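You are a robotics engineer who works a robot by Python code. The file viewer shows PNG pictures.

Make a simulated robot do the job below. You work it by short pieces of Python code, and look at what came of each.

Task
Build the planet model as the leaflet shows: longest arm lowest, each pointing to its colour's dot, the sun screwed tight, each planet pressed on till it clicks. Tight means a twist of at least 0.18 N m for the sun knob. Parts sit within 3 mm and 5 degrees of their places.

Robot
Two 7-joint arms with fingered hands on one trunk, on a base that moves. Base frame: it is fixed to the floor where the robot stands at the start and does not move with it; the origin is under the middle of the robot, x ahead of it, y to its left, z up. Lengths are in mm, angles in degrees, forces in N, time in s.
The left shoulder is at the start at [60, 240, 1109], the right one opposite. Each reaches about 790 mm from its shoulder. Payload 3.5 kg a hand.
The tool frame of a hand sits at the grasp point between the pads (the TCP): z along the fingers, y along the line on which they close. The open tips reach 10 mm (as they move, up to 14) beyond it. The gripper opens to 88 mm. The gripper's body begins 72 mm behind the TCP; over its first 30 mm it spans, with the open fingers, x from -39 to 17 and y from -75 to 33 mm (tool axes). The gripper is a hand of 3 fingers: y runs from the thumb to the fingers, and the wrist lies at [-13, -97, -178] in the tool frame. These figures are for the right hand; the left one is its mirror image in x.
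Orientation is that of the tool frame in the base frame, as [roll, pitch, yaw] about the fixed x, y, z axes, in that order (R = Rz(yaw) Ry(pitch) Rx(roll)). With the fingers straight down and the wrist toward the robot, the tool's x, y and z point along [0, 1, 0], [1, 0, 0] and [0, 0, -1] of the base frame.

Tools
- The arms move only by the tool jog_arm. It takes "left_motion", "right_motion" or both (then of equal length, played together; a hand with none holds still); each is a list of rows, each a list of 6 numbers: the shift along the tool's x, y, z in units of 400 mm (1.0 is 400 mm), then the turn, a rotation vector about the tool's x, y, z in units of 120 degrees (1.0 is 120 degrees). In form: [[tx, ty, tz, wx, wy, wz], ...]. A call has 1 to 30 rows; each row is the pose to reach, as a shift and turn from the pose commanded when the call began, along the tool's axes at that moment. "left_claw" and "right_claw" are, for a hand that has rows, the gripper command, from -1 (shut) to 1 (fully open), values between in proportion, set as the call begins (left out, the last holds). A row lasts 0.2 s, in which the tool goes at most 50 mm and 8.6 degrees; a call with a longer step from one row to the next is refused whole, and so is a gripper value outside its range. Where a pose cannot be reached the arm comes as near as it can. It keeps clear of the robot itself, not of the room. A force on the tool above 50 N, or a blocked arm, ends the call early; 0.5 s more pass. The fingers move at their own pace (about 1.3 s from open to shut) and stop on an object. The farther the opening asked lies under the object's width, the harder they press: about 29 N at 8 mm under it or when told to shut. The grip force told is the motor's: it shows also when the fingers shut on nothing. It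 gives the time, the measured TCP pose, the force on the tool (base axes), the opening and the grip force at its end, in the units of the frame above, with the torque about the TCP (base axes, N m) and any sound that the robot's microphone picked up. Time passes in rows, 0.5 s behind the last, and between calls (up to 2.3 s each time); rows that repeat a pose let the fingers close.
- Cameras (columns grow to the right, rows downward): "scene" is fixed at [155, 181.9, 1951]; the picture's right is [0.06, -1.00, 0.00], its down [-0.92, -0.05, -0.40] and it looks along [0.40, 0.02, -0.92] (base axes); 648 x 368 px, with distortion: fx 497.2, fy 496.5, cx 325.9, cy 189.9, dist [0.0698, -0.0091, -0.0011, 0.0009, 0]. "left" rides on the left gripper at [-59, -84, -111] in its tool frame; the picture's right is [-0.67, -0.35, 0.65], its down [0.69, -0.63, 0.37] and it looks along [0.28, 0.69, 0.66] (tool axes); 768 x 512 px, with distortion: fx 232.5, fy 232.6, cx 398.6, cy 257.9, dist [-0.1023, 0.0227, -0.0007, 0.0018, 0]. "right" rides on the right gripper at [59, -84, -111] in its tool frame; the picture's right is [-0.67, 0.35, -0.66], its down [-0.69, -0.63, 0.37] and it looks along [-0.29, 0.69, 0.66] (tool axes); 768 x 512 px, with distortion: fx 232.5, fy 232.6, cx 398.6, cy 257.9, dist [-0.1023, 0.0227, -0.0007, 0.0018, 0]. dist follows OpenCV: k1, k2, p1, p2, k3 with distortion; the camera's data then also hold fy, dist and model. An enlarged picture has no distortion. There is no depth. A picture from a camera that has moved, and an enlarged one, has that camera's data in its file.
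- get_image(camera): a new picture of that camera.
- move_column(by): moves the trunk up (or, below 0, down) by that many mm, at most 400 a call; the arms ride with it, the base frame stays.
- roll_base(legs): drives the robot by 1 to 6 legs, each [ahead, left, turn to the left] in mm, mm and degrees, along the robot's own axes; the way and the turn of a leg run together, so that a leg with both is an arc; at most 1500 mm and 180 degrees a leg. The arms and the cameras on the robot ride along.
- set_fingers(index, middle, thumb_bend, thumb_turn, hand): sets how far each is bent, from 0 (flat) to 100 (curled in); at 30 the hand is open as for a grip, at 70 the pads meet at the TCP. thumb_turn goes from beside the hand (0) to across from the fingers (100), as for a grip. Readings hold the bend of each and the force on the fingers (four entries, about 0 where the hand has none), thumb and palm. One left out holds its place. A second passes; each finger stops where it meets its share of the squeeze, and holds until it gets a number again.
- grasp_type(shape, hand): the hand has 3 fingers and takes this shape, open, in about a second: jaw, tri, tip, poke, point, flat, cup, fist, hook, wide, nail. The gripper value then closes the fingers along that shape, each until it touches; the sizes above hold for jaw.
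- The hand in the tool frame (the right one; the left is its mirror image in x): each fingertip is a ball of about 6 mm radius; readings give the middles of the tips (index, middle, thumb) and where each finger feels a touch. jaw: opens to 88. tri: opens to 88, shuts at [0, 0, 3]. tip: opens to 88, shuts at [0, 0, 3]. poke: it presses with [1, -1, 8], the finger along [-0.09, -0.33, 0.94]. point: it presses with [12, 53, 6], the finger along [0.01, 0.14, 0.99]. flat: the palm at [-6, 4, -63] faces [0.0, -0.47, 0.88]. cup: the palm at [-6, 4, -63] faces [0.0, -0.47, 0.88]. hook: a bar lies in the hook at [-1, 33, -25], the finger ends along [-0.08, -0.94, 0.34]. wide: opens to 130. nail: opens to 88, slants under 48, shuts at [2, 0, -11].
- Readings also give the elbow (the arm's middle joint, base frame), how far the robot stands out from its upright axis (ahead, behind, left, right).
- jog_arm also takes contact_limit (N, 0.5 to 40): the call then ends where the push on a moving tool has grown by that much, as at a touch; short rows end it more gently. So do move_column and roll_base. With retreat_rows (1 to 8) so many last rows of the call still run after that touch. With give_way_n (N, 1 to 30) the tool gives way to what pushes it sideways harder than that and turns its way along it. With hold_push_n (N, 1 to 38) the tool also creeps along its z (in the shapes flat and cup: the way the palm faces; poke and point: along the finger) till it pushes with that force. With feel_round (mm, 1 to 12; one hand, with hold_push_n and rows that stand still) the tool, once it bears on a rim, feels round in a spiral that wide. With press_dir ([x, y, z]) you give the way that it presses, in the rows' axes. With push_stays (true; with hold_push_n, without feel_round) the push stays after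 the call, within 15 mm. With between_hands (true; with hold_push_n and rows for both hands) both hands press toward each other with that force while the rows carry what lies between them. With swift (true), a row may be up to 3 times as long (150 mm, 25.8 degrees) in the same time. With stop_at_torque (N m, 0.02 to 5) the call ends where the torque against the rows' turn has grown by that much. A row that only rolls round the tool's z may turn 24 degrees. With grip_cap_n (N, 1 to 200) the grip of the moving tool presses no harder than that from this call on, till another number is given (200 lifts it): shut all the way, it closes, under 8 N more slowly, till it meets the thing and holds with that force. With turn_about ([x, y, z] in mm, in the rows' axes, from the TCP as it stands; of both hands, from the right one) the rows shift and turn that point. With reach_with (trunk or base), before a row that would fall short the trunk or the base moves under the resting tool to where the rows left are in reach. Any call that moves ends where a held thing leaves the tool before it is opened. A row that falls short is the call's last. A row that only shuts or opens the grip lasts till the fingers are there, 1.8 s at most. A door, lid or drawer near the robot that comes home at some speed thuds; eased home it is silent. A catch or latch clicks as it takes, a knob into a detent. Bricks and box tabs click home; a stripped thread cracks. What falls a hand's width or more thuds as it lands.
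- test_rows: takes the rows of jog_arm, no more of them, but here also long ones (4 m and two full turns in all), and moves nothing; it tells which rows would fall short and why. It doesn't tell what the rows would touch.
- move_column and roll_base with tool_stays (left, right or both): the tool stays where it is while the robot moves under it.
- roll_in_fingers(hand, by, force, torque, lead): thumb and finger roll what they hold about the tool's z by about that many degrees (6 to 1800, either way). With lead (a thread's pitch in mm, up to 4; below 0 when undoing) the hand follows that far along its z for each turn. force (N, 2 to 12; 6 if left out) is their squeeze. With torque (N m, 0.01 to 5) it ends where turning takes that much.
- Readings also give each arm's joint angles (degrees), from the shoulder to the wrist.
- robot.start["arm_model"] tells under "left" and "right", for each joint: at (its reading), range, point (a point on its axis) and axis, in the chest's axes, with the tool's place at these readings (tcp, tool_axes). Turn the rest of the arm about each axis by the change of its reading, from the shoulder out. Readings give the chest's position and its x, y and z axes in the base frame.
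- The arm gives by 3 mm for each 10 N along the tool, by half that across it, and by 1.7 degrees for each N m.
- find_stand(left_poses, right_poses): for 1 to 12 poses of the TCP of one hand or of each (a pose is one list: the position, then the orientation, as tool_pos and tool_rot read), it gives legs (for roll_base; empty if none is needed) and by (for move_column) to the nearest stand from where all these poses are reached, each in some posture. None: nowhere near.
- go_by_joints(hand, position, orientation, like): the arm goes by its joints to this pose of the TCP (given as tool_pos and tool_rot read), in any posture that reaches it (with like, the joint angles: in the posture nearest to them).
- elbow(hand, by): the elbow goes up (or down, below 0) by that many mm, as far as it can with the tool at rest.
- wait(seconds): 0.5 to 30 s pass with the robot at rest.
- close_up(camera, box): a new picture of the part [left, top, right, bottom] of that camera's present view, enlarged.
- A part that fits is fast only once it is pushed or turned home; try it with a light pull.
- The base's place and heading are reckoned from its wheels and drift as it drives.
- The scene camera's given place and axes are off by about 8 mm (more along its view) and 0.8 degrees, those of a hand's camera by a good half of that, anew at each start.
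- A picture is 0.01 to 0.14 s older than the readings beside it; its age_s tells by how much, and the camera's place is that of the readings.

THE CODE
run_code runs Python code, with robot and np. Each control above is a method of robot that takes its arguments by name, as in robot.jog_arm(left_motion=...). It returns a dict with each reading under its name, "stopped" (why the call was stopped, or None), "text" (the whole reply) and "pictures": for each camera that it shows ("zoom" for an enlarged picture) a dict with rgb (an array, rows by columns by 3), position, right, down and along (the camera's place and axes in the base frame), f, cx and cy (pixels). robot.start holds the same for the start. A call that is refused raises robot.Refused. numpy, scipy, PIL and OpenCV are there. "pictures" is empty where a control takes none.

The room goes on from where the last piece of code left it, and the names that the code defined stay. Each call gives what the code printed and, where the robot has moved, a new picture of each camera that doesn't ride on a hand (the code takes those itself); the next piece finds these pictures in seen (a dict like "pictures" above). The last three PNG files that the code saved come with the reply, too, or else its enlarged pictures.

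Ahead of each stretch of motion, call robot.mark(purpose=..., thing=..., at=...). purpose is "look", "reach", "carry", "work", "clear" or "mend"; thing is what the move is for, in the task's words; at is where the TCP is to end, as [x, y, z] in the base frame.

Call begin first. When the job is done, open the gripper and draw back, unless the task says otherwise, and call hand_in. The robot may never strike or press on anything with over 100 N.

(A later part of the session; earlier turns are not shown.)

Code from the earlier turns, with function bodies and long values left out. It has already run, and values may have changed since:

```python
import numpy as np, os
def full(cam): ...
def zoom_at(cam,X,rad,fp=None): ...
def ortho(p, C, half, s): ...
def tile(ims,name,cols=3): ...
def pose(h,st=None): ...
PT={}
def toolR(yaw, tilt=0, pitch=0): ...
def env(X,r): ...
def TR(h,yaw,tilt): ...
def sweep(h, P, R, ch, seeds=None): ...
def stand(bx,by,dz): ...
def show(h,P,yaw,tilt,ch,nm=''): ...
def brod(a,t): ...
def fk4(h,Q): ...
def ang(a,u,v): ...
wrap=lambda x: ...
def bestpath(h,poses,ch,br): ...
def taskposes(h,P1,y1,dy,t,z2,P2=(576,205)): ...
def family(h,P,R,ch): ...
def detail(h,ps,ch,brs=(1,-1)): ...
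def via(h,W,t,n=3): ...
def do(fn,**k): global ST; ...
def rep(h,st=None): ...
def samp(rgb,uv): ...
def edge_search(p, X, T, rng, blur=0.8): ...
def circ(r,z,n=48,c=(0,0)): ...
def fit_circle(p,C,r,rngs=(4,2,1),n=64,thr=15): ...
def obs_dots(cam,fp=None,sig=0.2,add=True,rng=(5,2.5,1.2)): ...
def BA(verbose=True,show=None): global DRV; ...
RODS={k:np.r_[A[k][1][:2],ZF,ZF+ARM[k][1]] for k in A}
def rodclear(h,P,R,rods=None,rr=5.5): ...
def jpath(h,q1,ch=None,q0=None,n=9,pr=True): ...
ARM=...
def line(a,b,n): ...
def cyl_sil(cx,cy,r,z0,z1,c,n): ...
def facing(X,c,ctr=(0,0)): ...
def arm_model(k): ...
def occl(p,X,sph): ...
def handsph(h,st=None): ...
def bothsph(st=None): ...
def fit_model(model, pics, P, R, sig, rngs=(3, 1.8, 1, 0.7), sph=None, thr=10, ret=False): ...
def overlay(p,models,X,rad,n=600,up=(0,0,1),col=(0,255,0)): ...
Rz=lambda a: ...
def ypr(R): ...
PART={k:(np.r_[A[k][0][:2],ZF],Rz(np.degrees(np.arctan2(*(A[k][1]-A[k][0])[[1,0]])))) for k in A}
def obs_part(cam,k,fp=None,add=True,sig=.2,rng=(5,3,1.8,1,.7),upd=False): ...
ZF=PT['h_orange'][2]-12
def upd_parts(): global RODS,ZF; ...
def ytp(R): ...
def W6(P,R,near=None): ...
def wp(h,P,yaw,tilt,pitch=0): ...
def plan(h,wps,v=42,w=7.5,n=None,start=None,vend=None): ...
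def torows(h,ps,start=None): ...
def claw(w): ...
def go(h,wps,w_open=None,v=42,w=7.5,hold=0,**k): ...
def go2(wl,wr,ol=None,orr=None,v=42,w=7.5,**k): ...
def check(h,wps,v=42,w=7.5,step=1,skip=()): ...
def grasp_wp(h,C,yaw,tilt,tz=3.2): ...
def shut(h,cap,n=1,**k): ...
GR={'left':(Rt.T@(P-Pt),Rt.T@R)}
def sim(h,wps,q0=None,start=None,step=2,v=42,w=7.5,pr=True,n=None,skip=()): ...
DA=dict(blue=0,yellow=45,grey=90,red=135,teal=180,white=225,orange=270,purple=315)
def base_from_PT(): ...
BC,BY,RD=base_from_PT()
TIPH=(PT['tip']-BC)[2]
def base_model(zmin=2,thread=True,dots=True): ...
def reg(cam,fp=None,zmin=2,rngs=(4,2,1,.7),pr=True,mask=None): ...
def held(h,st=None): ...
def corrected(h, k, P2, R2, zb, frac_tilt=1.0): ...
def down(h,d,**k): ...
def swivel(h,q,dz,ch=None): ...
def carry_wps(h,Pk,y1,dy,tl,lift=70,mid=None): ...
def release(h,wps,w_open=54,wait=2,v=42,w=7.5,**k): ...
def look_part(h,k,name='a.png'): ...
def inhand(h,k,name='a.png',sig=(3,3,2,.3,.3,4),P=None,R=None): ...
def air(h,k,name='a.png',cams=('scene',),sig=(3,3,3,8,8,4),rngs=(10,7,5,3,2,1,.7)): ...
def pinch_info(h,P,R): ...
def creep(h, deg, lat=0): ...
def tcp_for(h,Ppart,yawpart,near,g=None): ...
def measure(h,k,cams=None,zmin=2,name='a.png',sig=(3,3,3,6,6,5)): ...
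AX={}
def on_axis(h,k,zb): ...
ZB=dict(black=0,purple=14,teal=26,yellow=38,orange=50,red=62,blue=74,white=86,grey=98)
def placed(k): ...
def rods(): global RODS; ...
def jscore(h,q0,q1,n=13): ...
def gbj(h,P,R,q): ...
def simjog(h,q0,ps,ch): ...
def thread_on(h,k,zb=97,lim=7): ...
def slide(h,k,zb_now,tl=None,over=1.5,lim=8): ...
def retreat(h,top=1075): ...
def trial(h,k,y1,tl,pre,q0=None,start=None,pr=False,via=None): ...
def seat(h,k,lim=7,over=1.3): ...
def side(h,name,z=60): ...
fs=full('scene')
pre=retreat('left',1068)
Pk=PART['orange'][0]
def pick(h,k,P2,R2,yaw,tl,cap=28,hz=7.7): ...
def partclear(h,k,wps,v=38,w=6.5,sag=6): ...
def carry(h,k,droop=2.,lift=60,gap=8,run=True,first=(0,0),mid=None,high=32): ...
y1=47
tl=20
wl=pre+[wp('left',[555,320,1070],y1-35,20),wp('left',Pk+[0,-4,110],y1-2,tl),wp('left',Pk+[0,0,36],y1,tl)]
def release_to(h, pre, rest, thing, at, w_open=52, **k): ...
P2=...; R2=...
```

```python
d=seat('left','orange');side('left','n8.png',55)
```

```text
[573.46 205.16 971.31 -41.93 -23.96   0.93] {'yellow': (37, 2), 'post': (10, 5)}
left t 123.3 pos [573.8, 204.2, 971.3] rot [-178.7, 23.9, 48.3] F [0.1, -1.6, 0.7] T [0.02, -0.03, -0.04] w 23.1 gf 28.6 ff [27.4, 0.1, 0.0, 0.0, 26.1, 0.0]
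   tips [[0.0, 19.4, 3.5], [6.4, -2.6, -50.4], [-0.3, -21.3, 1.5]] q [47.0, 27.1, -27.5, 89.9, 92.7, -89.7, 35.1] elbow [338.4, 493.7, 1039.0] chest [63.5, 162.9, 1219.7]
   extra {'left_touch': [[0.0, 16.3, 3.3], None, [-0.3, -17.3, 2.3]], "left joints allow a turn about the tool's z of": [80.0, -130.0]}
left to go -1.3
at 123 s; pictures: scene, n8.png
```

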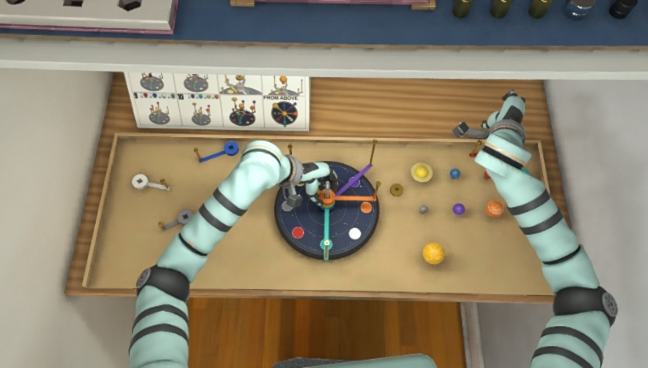

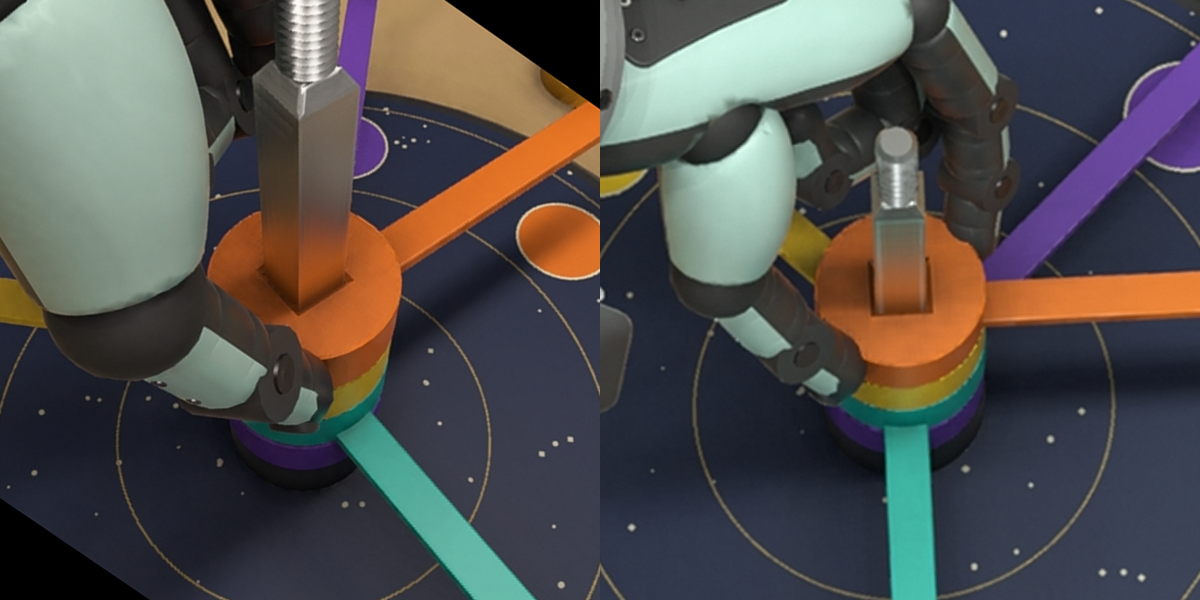

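```python
placed('orange')
fs=full('scene')
pre=retreat('left',1066);Pb_=PART['blue'][0];Pr=PART['red'][0]
wl=pre+[wp('left',[620,330,1085],5,22),wp('left',Pb_+[-8,-5,120],66,20),wp('left',Pb_+[0,0,45],70,20)]
q,e,_=sim('left',wl,step=4)
wr=[wp('right',Pr+[0,8,100],-50,20,-4),wp('right',Pr+[0,0,36],-54,20)]
q,e,_=sim('right',wr,step=4)
trial('right','red',-54,20,[])
RS=dict(RODS);RODS['red']=np.r_[(BC+Rz(BY+135)@[90.5,0,0])[:2],0,BC[2]+136]
trial('left','blue',70,20,pre,via=[wp('left',[620,330,1085],5,22)]);RODS=RS
```

```text
[576. 207. 984.] -42 [ 49.  28. -27.  89.  94. -91.  36.] [ 345.  493. 1049.] 73 51
   [ 593.  251. 1080.] -28 [ 55.  38. -24.  97.  97. -96.  57.] [ 358.  533. 1100.] 71 47
   [ 616.  321. 1085.] 1 [ 51.  46. -24. 105.  83. -98.  85.] [ 335.  573. 1108.] 67 39
   [ 651.  378. 1074.] 30 [  53.   47.  -27.  102.   72. -108.  113.] [ 339.  573. 1115.] 75 42
   [ 695.  426. 1034.] 59 [  56.   40.  -32.   87.   62. -118.  136.] [ 359.  540. 1110.] 114 36
   [716. 442. 933.] 70 [  55.   34.  -39.   70.   48. -104.  142.] [ 361.  511. 1085.] 108 30
21 rows; arm,joint,hand,J6 [67. 30. 93. 91.] {'yellow': (27, 15), 'post': (14, 5), 'blue': (27, 9)}
   [ 740. -139. 1077.] -31 [ 51.  44. -27.  89.  36. -86. 102.] [ 340. -241. 1100.] 43 55
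   [ 746. -216.  993.] -49 [ 52.  43. -24.  68.  46. -84. 100.] [ 344. -235. 1100.] 49 66
   [ 746. -225.  924.] -54 [ 51.  39. -26.  57.  43. -74.  98.] [ 345. -221. 1086.] 63 55
8 rows; arm,joint,hand,J6 [42. 55. 64. 74.] {}
red -54 20 reach [44. 55. 64. 74.] carry [53. 36. 64. 72.] pick [ 50.  38. -27.  54.  40. -70.  97.] place [  54.   15.  -46.  100.   52. -112.  121.] {'red': (36, 13)} {'teal': (37, 2), 'red': (36, 13)}
blue 70 20 reach [66. 29. 93. 91.] carry [ 78.  29. 105.  84.] pick [ 54.  33. -43.  66.  45. -98. 142.] place [ 53.  33. -35.  92.  95. -84.  35.] {'blue': (19, 7), 'yellow': (42, 0)} {'blue': (19, 7), 'red': (37, 11)}
at 123 s; pictures: none, as the robot has not moved
```

```python
robot.mark(purpose='clear',thing='orange arm',at=pre[1][:3].tolist())
r=release('left',pre,w_open=50)
robot.mark(purpose='reach',thing='red arm',at=(Pr+[0,0,11]).tolist())
r=go2(wl[2:],wr,orr=49);rep('left');rep('right')
P2,R2=look_part('right','red','n9.png')
fp=full('right');z=zoom_at('right',P2+[10,-10,0],55,fp)
o=ortho(z,[P2[0],P2[1],P2[2]+14],50,7);o2=ortho(z,[P2[0],P2[1],P2[2]],50,7);tile([o,o2],'n10.png')
```

```text
left t 130.7 pos [716.4, 443.1, 932.6] rot [-179.7, 20.0, 159.8] F [-0.1, 1.0, -0.1] T [0.0, 0.03, 0.0] w 51.8 gf 0.1 ff [0.0, 0.0, 0.1, 0.0, 0.0, 0.1]
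   tips [[0.3, 31.0, 4.2], [6.8, -2.9, -40.0], [0.7, -31.5, 3.0]] q [54.5, 34.2, -38.7, 71.2, 48.6, -105.4, 141.7] elbow [356.9, 515.0, 1083.8] chest [63.7, 163.4, 1219.6]
   extra {"left joints allow a turn about the tool's z of": [90.0, -50.0], "right joints allow a turn about the tool's z of": [40.0, -50.0]}
right t 130.7 pos [746.9, -224.1, 924.1] rot [179.8, -19.8, 36.2] F [-0.5, -0.1, 0.2] T [0.02, 0.0, 0.0] w 48.4 gf 0.1 ff [0.1, 0.1, 0.1, 0.0, 0.0, 0.1]
   tips [[-0.6, 31.2, 2.4], [-7.0, -3.2, -39.7], [-0.1, -31.9, 2.1]] q [50.3, 39.6, -25.1, 58.8, 42.6, -75.4, 98.5] elbow [342.7, -217.5, 1085.7] chest [63.7, 163.4, 1219.6]
   extra {"left joints allow a turn about the tool's z of": [90.0, -50.0], "right joints allow a turn about the tool's z of": [40.0, -50.0]}
red [ 747.46 -226.73  888.17] [96.36  0.   -0.01] [(89, 76), (134, 107)] [0.07 0.06 0.14] was [ 746.34 -225.27  887.69]
at 131 s; pictures: scene, n9.png, n10.png
```

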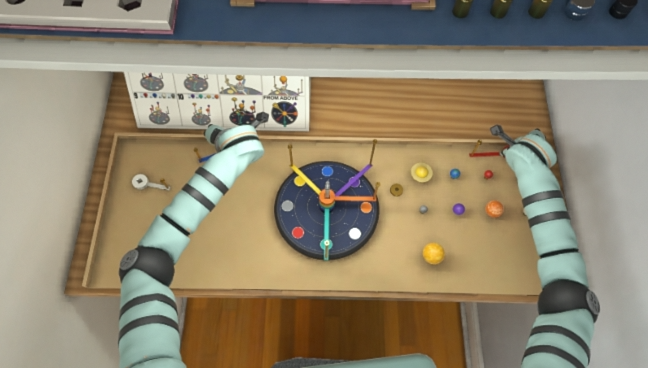

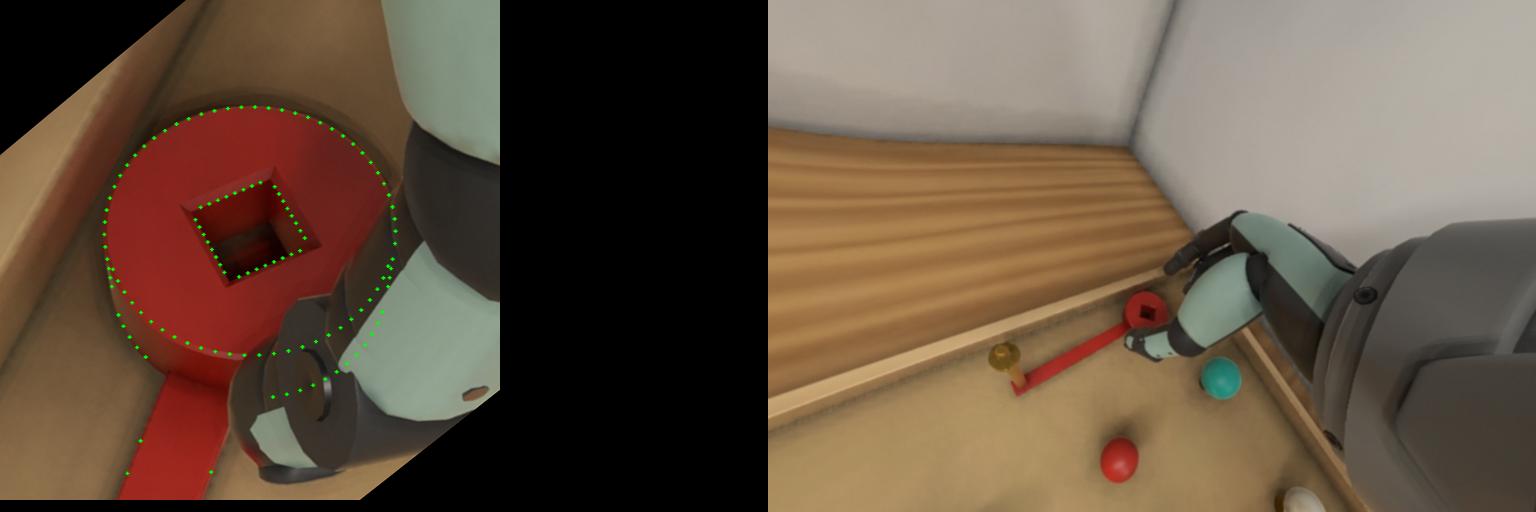

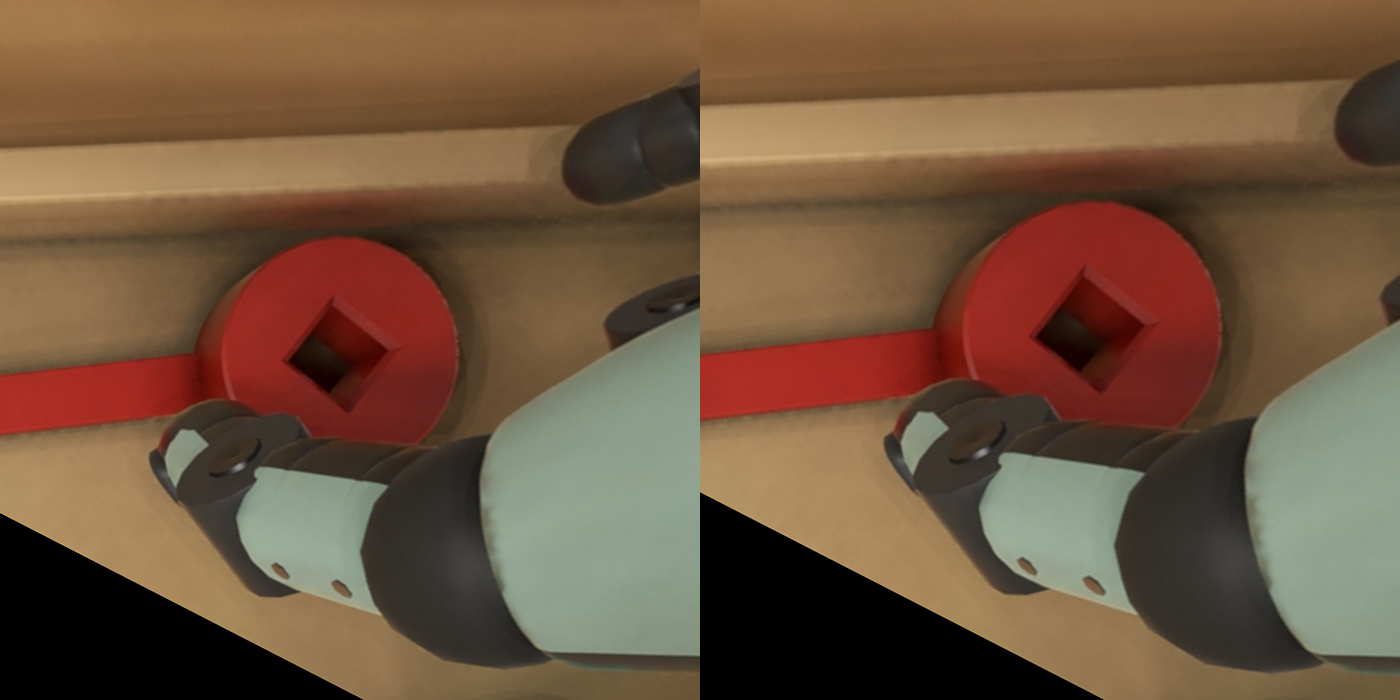

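```python
y1=-59;tl=20
g=grasp_wp('right',P2+[0,0,8.0],y1,tl)
r=go('right',[g+[0,0,17,0,0,0],g],w_open=43,v=8,w=3,contact_limit=4);rep('right')
if not r['stopped']:
    r=shut('right',28,n=4);rep('right')
    P3,R3=inhand('right','red',P=P2,R=R2,name='n11.png')
    carry('right','red',1.5,run=False,high=42)
```

```text
right t 132.4 pos [745.5, -228.0, 898.4] rot [-179.4, -20.0, 30.7] F [0.4, -0.4, -0.4] T [0.01, 0.02, -0.02] w 43.0 gf 0.0 ff [0.0, 0.0, 0.1, 0.0, 0.1, 0.0]
   tips [[-0.4, 28.2, 2.7], [-7.2, -3.3, -40.5], [0.3, -28.0, 2.4]] q [50.4, 37.1, -25.5, 54.4, 38.6, -74.3, 103.5] elbow [347.4, -209.6, 1076.7] chest [63.7, 163.4, 1219.6]
   extra {"right joints allow a turn about the tool's z of": [30.0, -50.0]}
right t 134.3 pos [746.6, -226.5, 900.2] rot [-179.4, -20.0, 30.7] F [0.5, 0.2, -0.5] T [-0.01, 0.03, 0.0] w 24.6 gf 28.0 ff [26.3, 0.0, 0.0, 0.0, 26.3, 0.0]
   tips [[1.1, 16.9, 3.0], [-7.8, -3.5, -47.1], [0.0, -21.7, 2.8]] q [50.5, 37.0, -25.5, 54.2, 38.5, -74.2, 103.6] elbow [347.4, -209.6, 1076.7] chest [63.9, 163.4, 1219.6]
   extra {'left_mean force': [-0.01, 0.2, 0.08], 'right_mean force': [0.0, 0.02, -0.01], 'right_touch': [[1.3, 15.1, 3.1], None, [0.1, -20.1, 1.6]], "right joints allow a turn about the tool's z of": [30.0, -50.0]}
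red held [ 747.83 -226.82  888.77] [98.94 -0.04 -0.04] [(86, 69), (114, 85)] mid in tool [-0.34  0.94  3.52] sd [0.1  0.14 0.21 0.15 0.27 0.13]
   [ 747. -226.  914.] -59 [ 51.  37. -25.  55.  39. -76. 103.] [ 349. -210. 1082.] 73 53
   [ 572.  203. 1062.] -21 [  59.    9.  -37.  102.   64. -135.  134.] [ 374.  -59. 1063.] 86 29
16 rows; arm,joint,hand,J6 [57. 22. 63. 76.] {'orange': (33, 16), 'post': (20, 15)}
held part clear {'orange': 24, 'post': 7}
at 134 s; pictures: scene, n11.png
```

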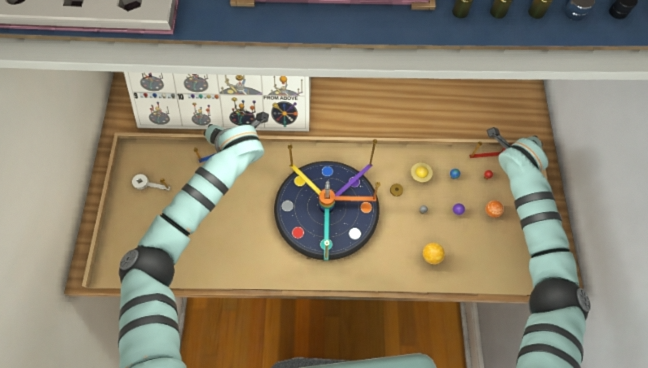

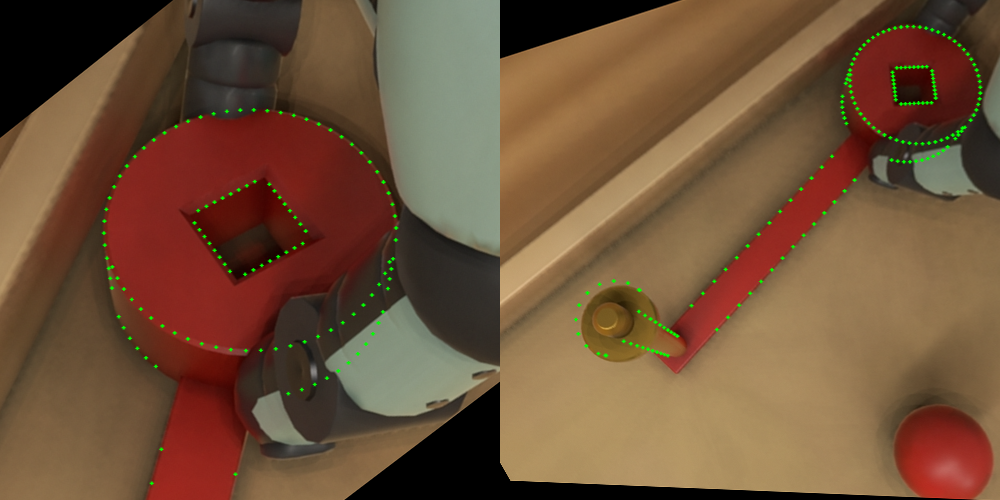

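```python
if carry('right','red',1.5,high=42):
    P2,R2=measure('right','red',zmin=64,name='o1.png')
```

```text
[ 747. -226.  914.] -59 [ 51.  37. -25.  55.  39. -76. 103.] [ 349. -210. 1082.] 73 53
   [ 572.  203. 1062.] -21 [  59.    9.  -37.  102.   64. -135.  134.] [ 374.  -59. 1063.] 86 29
16 rows; arm,joint,hand,J6 [57. 22. 63. 76.] {'orange': (33, 16), 'post': (20, 15)}
held part clear {'orange': 24, 'post': 7}
right t 138.2 pos [570.7, 204.4, 1057.6] rot [-179.9, -21.2, 69.5] F [0.7, 0.2, -0.3] T [0.02, 0.01, -0.02] w 24.0 gf 28.0 ff [25.7, 0.1, 0.0, 0.1, 25.7, 0.0]
   tips [[1.1, 16.9, 3.0], [-7.4, -2.0, -49.9], [2.1, -22.1, 2.0]] q [61.3, 12.8, -40.6, 103.3, 66.8, -133.6, 138.5] elbow [381.0, -69.1, 1076.6] chest [64.5, 164.0, 1217.5]
   extra {'right_touch': [[1.7, 15.1, 2.9], None, [2.5, -18.9, 2.9]], "right joints allow a turn about the tool's z of": [20.0, -330.0]}
reg right d [-0.79  0.11  0.7 ] axis top d [-0.78  0.06  0.7 ] [-0.13  0.   -0.02] [(126, 115)] [0.11 0.11 0.37]
reg scene d [ 0.05  0.2  -0.  ] axis top d [ 0.05  0.2  -0.  ] [ 0.07 -0.    0.  ] [(72, 66)] [0.26 0.21 0.49]
red offset from axis [-1.24  3.82] bottom above base 136.78 yaw err -2.22 tilt [-0.37 -0.66] droop -0.2 [(88, 71), (129, 96), (19, 12), (57, 37)] sd [0.11 0.06 0.16 0.19 0.19 0.1 ]
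   pinch height 7.19 lateral 2.29 mid [ 2.42 -1.05  2.64]
at 138 s; pictures: scene, o1.png
```

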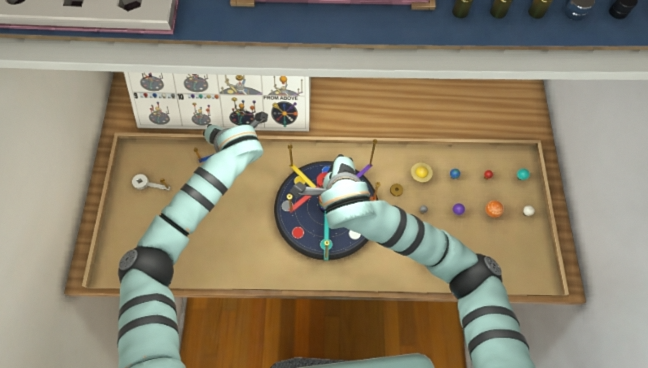

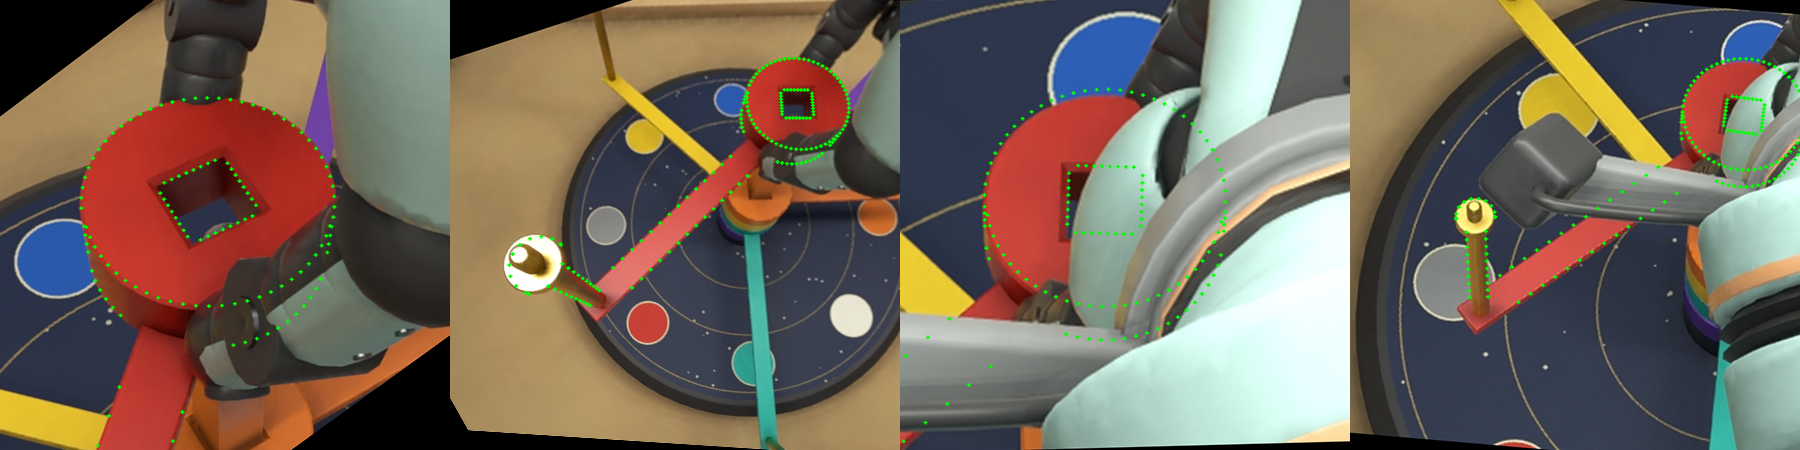

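```python
d=seat('right','red');side('right','o2.png',65)
```

```text
[572.11 200.75 981.56 -18.32  20.43   0.22] {'teal': (33, 2), 'orange': (44, 5), 'post': (9, 5)}
STOPPED: stopped in row 6 (right hand): the force on the tool changed by as much as was asked; the commanded pose now lies on the row's line, as far along as the tool got
right t 140.5 pos [572.2, 202.2, 1025.0] rot [-179.5, -20.7, 71.4] F [0.2, 0.6, -1.3] T [-0.01, -0.02, 0.0] w 23.2 gf 28.4 ff [26.8, 0.1, 0.0, 0.0, 26.1, 0.1]
   tips [[-0.2, 17.5, 3.5], [-7.4, -2.0, -49.9], [0.5, -22.9, 1.9]] q [58.2, 14.8, -43.2, 102.8, 61.2, -124.5, 131.9] elbow [374.5, -84.6, 1062.7] chest [64.5, 164.4, 1217.4]
   extra {'right_touch': [[0.8, 15.8, 2.8], None, [1.1, -19.0, 2.2]], "right joints allow a turn about the tool's z of": [30.0, -320.0], 'stopped in row 6 (right hand)': "the force on the tool changed by as much as was asked; the commanded pose now lies on the row's line, as far along as the tool got"}
left to go 42.1
at 141 s; pictures: scene, o2.png
```

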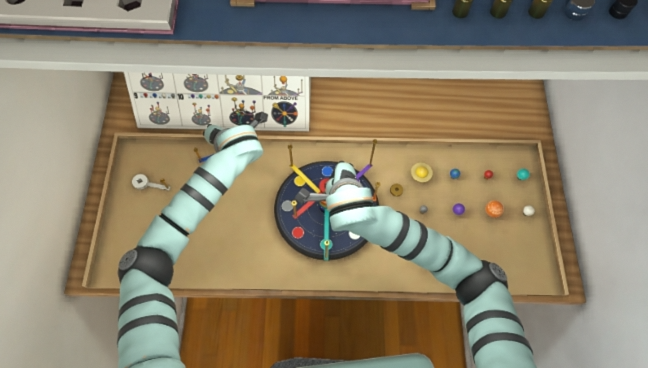

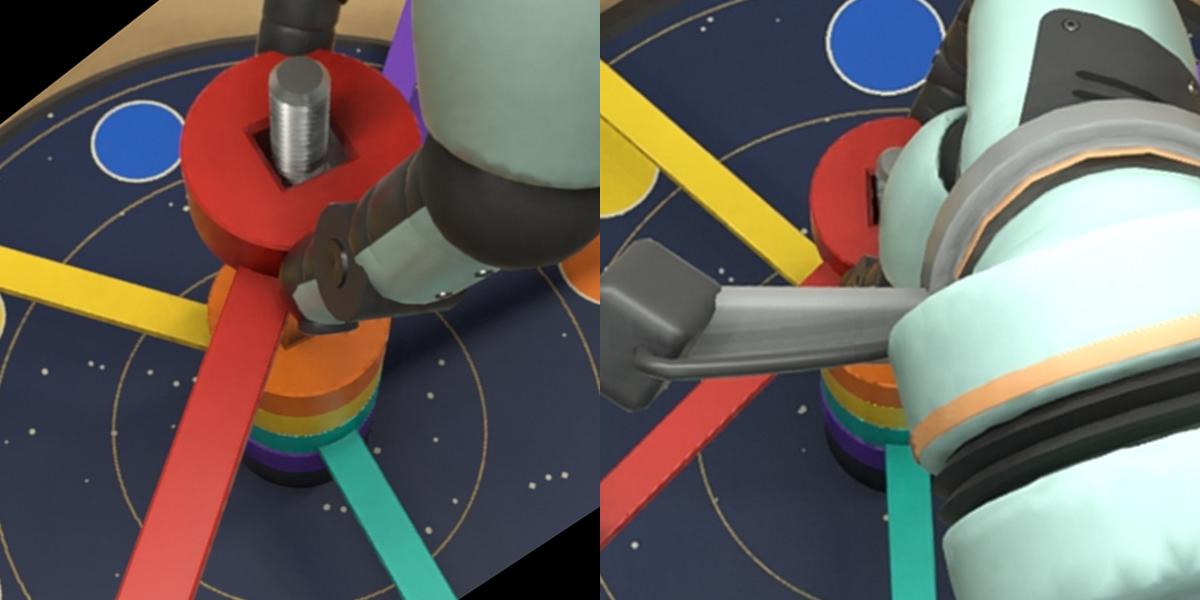

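```python
r=down('right',d+1.6,v=10,contact_limit=7,give_way_n=2);rep('right');side('right','o3.png',65)
```

```text
right t 142.8 pos [572.7, 201.4, 983.1] rot [-179.5, -20.7, 71.4] F [1.1, 0.5, 0.7] T [0.02, -0.01, 0.0] w 23.2 gf 28.3 ff [26.9, 0.1, 0.0, 0.0, 26.2, 0.0]
   tips [[-0.2, 17.5, 3.5], [-7.4, -2.0, -49.9], [0.5, -22.9, 1.9]] q [54.7, 15.6, -47.2, 101.0, 53.9, -115.9, 129.0] elbow [362.3, -93.1, 1047.8] chest [64.4, 164.1, 1217.5]
   extra {'right_touch': [[0.1, 14.9, 3.3], None, [-0.8, -19.0, 1.2]], "right joints allow a turn about the tool's z of": [40.0, -80.0]}
at 143 s; pictures: scene, o3.png
```

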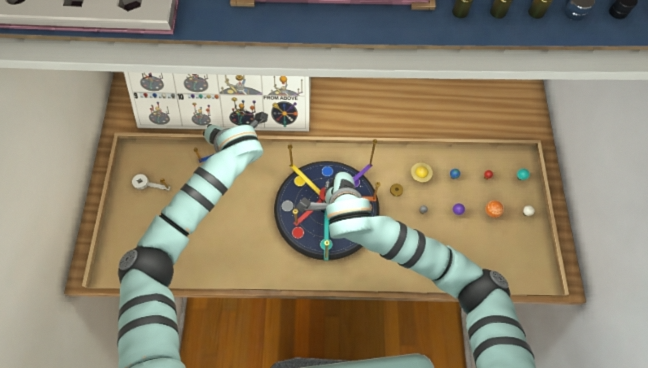

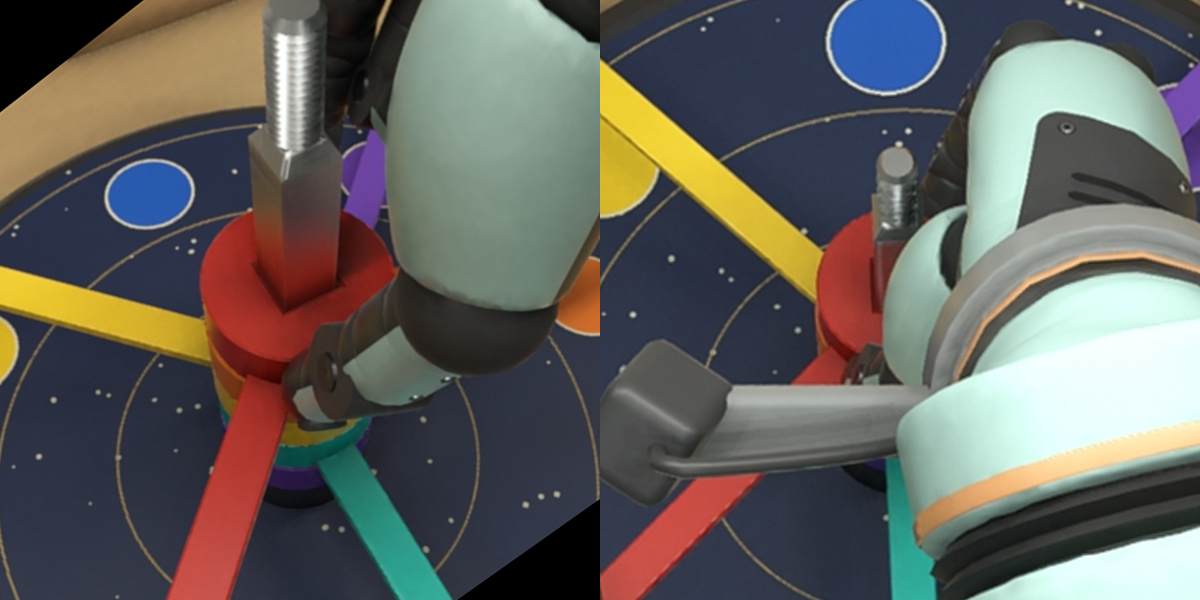

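```python
placed('red')
pre=retreat('right',1066);sim('right',pre,step=40)
robot.mark(purpose='clear',thing='red arm',at=pre[1][:3].tolist())
r=release('right',pre,w_open=48);rep('right')
P2,R2=look_part('left','blue','o4.png')
fp=full('left');z=zoom_at('left',P2+[10,10,0],55,fp);o2=ortho(z,P2,50,7)
zw=zoom_at('scene',PT['wash'],25);ow=ortho(zw,PT['wash'],25,14);print(PT['wash'],ZF)
tile([o2,ow],'o5.png')
```

```text
[572. 198. 995.] -19 [  55.   15.  -46.  102.   56. -118.  129.] [ 366.  -92. 1049.] 72 38
   [ 570.  193. 1066.] -19 [  61.   14.  -38.  104.   69. -134.  135.] [ 382.  -78. 1073.] 96 30
4 rows; arm,joint,hand,J6 [ 72.  30. 134. 118.] {'teal': (43, 2), 'orange': (42, 7), 'post': (16, 5)}
right t 145.5 pos [569.8, 195.1, 1065.0] rot [-179.5, -20.8, 71.3] F [-0.6, -0.2, 0.4] T [0.0, 0.01, 0.01] w 47.8 gf 0.1 ff [0.0, 0.0, 0.0, 0.1, 0.0, 0.0]
   tips [[-0.2, 30.0, 4.6], [-7.0, -3.0, -40.2], [-0.1, -31.1, 1.9]] q [60.6, 14.1, -38.2, 105.1, 69.0, -134.1, 135.4] elbow [382.7, -79.4, 1075.8] chest [64.5, 163.9, 1217.1]
   extra {"right joints allow a turn about the tool's z of": [20.0, -330.0]}
blue [716.16 442.61 887.44] [116.27   0.     0.  ] [(91, 79), (83, 74)] [0.05 0.19 0.33] was [715.81 442.3  887.69]
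[631.63  43.97 896.7 ] 887.6873257977877
at 145 s; pictures: scene, o4.png, o5.png
```

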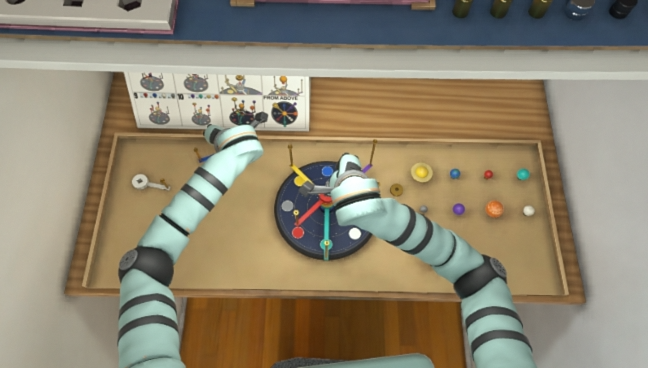

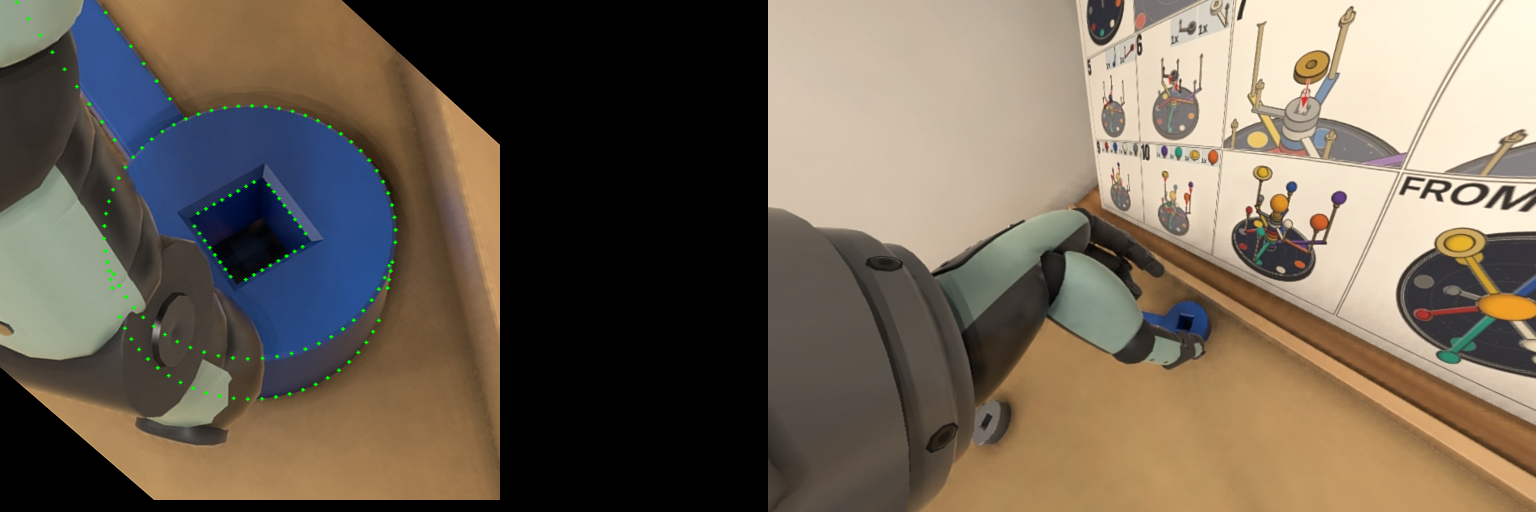

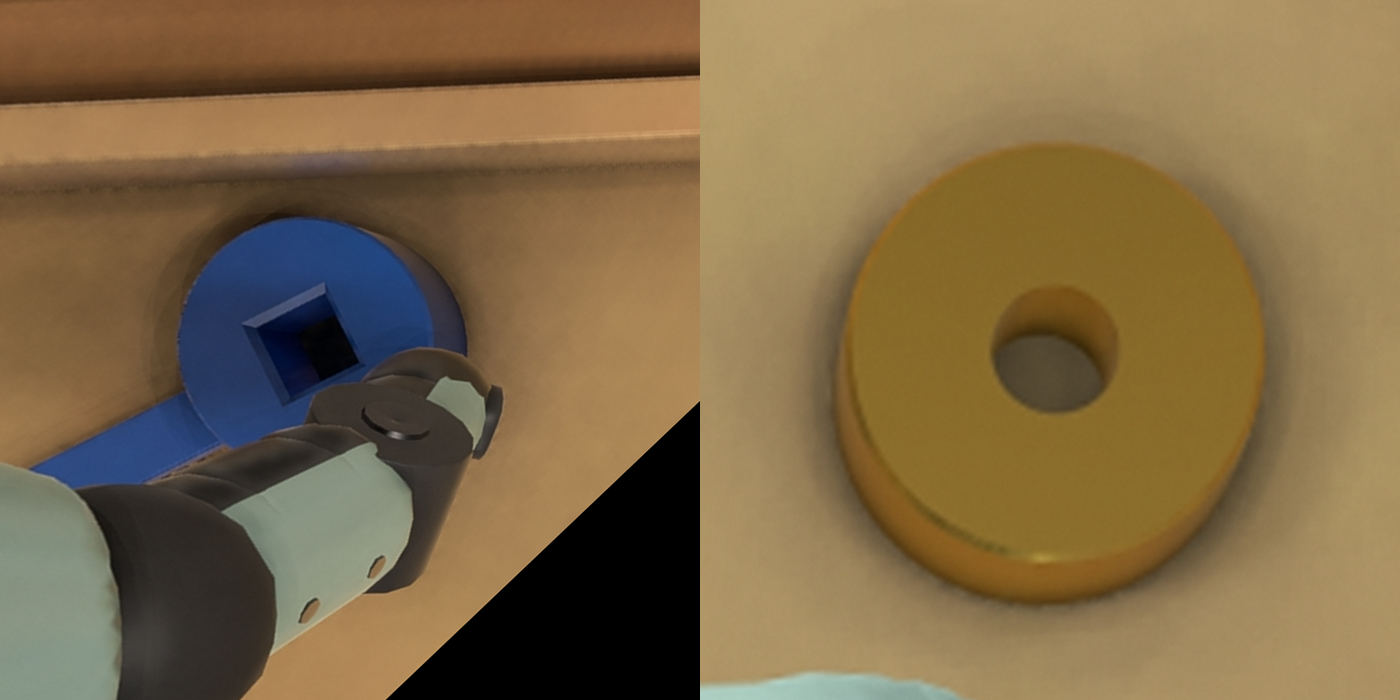

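```python
Pw_=np.array([631.5,43.7,ZF])
wr=[wp('right',[600,70,1075],10,12),wp('right',Pw_+[-3,-3,130],33,3),wp('right',Pw_+[0,0,50],35,0)]
sim('right',wr,step=4)
g=grasp_wp('left',P2+[0,0,8.2],70,20)
robot.mark(purpose='reach',thing='blue arm',at=g[:3].tolist())
r=go2([g],wr,orr=46,v=36,w=6.5);rep('right')
r=shut('left',28,n=4);rep('left')
P3,R3=inhand('left','blue',P=P2,R=R2,name='o6.png')
carry('left','blue',1.5,run=False,high=42)
```

```text
[ 572.  183. 1067.] -17 [  60.   16.  -37.  105.   70. -132.  132.] [ 383.  -89. 1074.] 97 32
   [ 599.   71. 1075.] 9 [  55.   32.  -25.  105.   81. -114.   83.] [ 366. -181. 1083.] 70 39
   [ 629.   41. 1010.] 33 [  50.   30.  -22.   93.   79. -100.   39.] [ 351. -181. 1060.] 86 51
   [632.  44. 938.] 35 [ 44.  27. -25.  89.  68. -89.  28.] [ 330. -172. 1028.] 62 50
12 rows; arm,joint,hand,J6 [62. 32. 96. 89.] {'post': (25, 16), 'orange': (19, 16), 'purple': (27, 8)}
right t 149.1 pos [632.3, 40.0, 939.3] rot [-179.9, -0.1, 125.1] F [-0.2, -0.2, -0.1] T [0.03, -0.03, 0.03] w 45.6 gf 0.0 ff [0.0, 0.0, 0.0, 0.0, 0.0, 0.0]
   tips [[-0.2, 29.4, 2.6], [-7.2, -3.5, -39.1], [0.6, -29.8, 1.5]] q [43.9, 27.8, -24.4, 89.7, 68.9, -89.4, 28.1] elbow [327.1, -173.8, 1030.2] chest [63.9, 163.1, 1218.5]
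   extra {"left joints allow a turn about the tool's z of": [150.0, -50.0], "right joints allow a turn about the tool's z of": [140.0, -90.0]}
left t 151.3 pos [713.9, 440.6, 899.9] rot [179.8, 19.7, 160.2] F [0.1, -0.8, -0.3] T [0.03, 0.02, 0.02] w 22.7 gf 27.3 ff [26.4, 0.0, 0.0, 0.0, 26.4, 0.0]
   tips [[-0.2, 18.2, 2.7], [6.5, -2.6, -47.9], [-0.2, -20.0, 2.0]] q [53.2, 32.5, -40.7, 67.9, 44.7, -100.9, 141.9] elbow [354.6, 507.2, 1072.0] chest [64.0, 163.2, 1218.5]
   extra {'left_mean force': [-0.03, 0.02, -0.01], 'left_touch': [[0.4, 16.5, 3.5], None, [0.4, -17.7, 1.8]], 'right_mean force': [0.15, 0.08, -0.02], "left joints allow a turn about the tool's z of": [150.0, -50.0]}
blue held [715.69 440.66 889.23] [114.64   0.14  -0.15] [(88, 78), (77, 71)] mid in tool [-0.69  0.64  3.08] sd [0.06 0.23 0.29 0.25 0.26 0.29]
   [714. 441. 914.] 70 [  54.   33.  -40.   68.   46. -103.  142.] [ 359.  506. 1076.] 99 30
   [ 574.  206. 1061.] -42 [ 56.  32. -27.  96.  98. -98.  47.] [ 369.  501. 1089.] 84 48
18 rows; arm,joint,hand,J6 [57. 30. 83. 98.] {'yellow': (29, 15), 'post': (20, 15)}
held part clear {'yellow': 26, 'post': 7}
at 151 s; pictures: scene, o6.png
```

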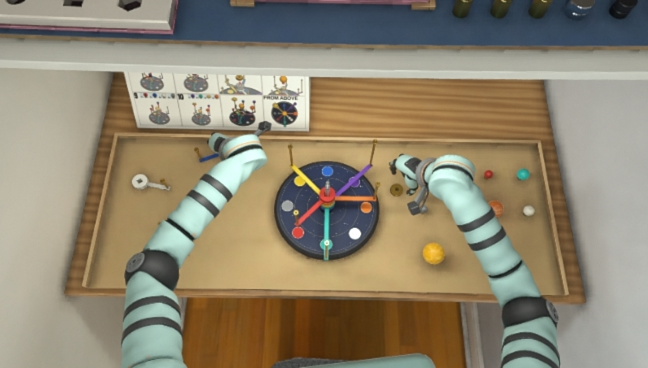

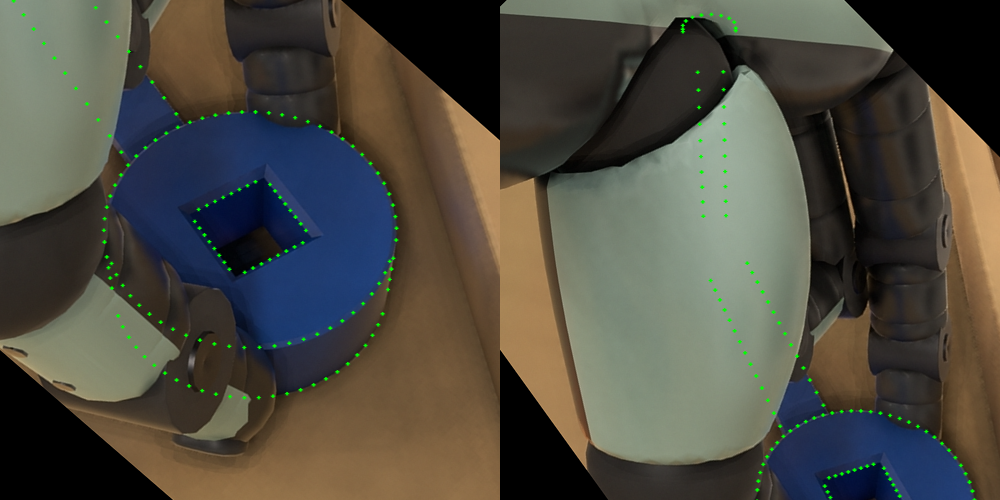

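```python
if carry('left','blue',1.5,high=38):
    P2,R2=measure('left','blue',zmin=76,name='o7.png')
```

```text
[714. 441. 914.] 70 [  54.   33.  -40.   68.   46. -103.  142.] [ 359.  506. 1076.] 99 30
   [ 574.  206. 1061.] -42 [ 57.  32. -28.  96.  98. -97.  47.] [ 369.  503. 1091.] 84 48
18 rows; arm,joint,hand,J6 [61. 30. 87. 97.] {'yellow': (25, 15), 'post': (20, 15)}
held part clear {'yellow': 22, 'post': 7}
left t 156.0 pos [573.4, 208.6, 1061.4] rot [179.6, 18.4, 47.6] F [0.3, -0.5, -0.5] T [0.0, 0.0, -0.01] w 22.1 gf 27.8 ff [27.3, 0.1, 0.0, 0.0, 27.4, 0.1]
   tips [[1.1, 18.5, 2.9], [6.9, -2.3, -50.3], [-2.5, -21.0, 1.9]] q [56.6, 32.8, -28.2, 97.1, 98.2, -96.9, 47.2] elbow [367.5, 508.1, 1091.6] chest [63.8, 162.9, 1218.7]
   extra {'left_touch': [[0.2, 15.9, 3.6], None, [-2.2, -17.9, 2.0]], "left joints allow a turn about the tool's z of": [90.0, -130.0]}
reg left d [ 0.03  0.55 -0.26] axis top d [-0.1   0.41 -0.26] [-0.05 -0.06 -0.06] [(136, 117)] [0.13 0.1  0.36]
reg scene d [-0.05  0.1  -0.  ] axis top d [-0.05  0.09 -0.  ] [-0.01 -0.   -0.01] [(145, 134)] [0.23 0.12 0.48]
blue offset from axis [-0.89  2.88] bottom above base 138.05 yaw err 3.9 tilt [-0.08 -0.32] droop -0.12 [(87, 80), (80, 73), (110, 99), (49, 38)] sd [0.1  0.06 0.13 0.31 0.36 0.14]
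   pinch height 10.6 lateral 1.22 mid [-0.32 -0.24  5.46]
at 156 s; pictures: scene, o7.png
```

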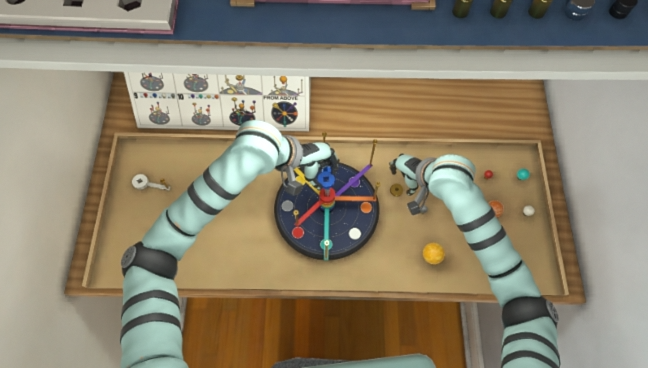

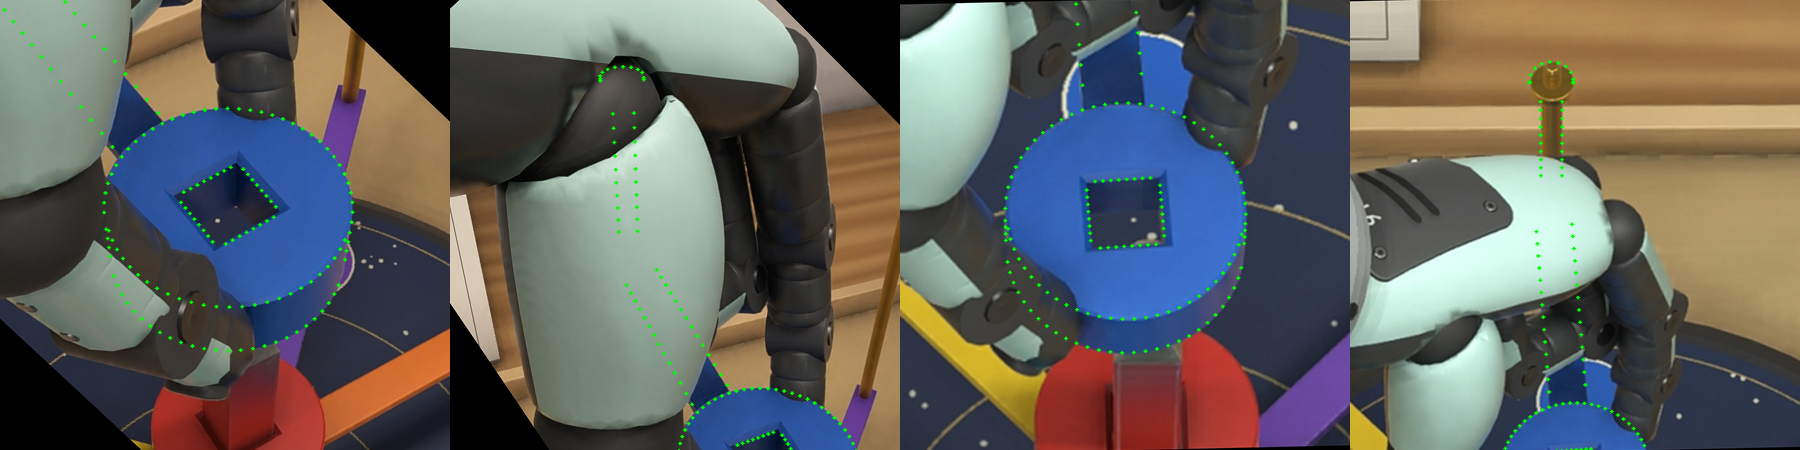

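```python
AX['left']=(AX['left'][0],AX['left'][1]+1.3)
def seat(h,k,lim=9,over=1.6):
    w1=on_axis(h,k,TIPH+3.5);w2=on_axis(h,k,ZB[k]-over);R2={a:b for a,b in RODS.items() if a!=k}
    print(w2,rodclear(h,w2[:3],toolR(*w2[3:]),R2))
    z0=w2[2]+over
    r=go(h,[w1,w1-[0,0,4,0,0,0],w2],v=10,w=3.5,contact_limit=lim,give_way_n=2);rep(h)
    print('left to go',round(pose(h)[0][2]-z0,1));return pose(h)[0][2]-z0
d=seat('left','blue');side('left','o8.png',78)
```

```text
[574.52 205.88 995.74 -45.05 -18.77  -0.56] {'red': (37, 11), 'post': (11, 5)}
STOPPED: stopped in row 6 (left hand): the force on the tool changed by as much as was asked; the commanded pose now lies on the row's line, as far along as the tool got
left t 158.4 pos [574.2, 205.2, 1027.3] rot [179.5, 18.8, 45.4] F [0.3, -1.1, 2.4] T [-0.02, 0.03, 0.06] w 22.7 gf 28.0 ff [28.2, 0.0, 0.0, 0.1, 27.3, 0.0]
   tips [[-0.2, 18.8, 2.7], [6.9, -2.3, -50.3], [1.8, -21.0, 2.2]] q [53.4, 30.8, -28.7, 94.7, 95.9, -93.8, 40.5] elbow [359.7, 502.9, 1073.9] chest [63.4, 162.8, 1218.6]
   extra {'left_touch': [[-0.3, 15.9, 3.2], None, [0.1, -17.2, 2.6]], "left joints allow a turn about the tool's z of": [90.0, -130.0], 'stopped in row 6 (left hand)': "the force on the tool changed by as much as was asked; the commanded pose now lies on the row's line, as far along as the tool got"}
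left to go 30.0
at 158 s; pictures: scene, o8.png
```

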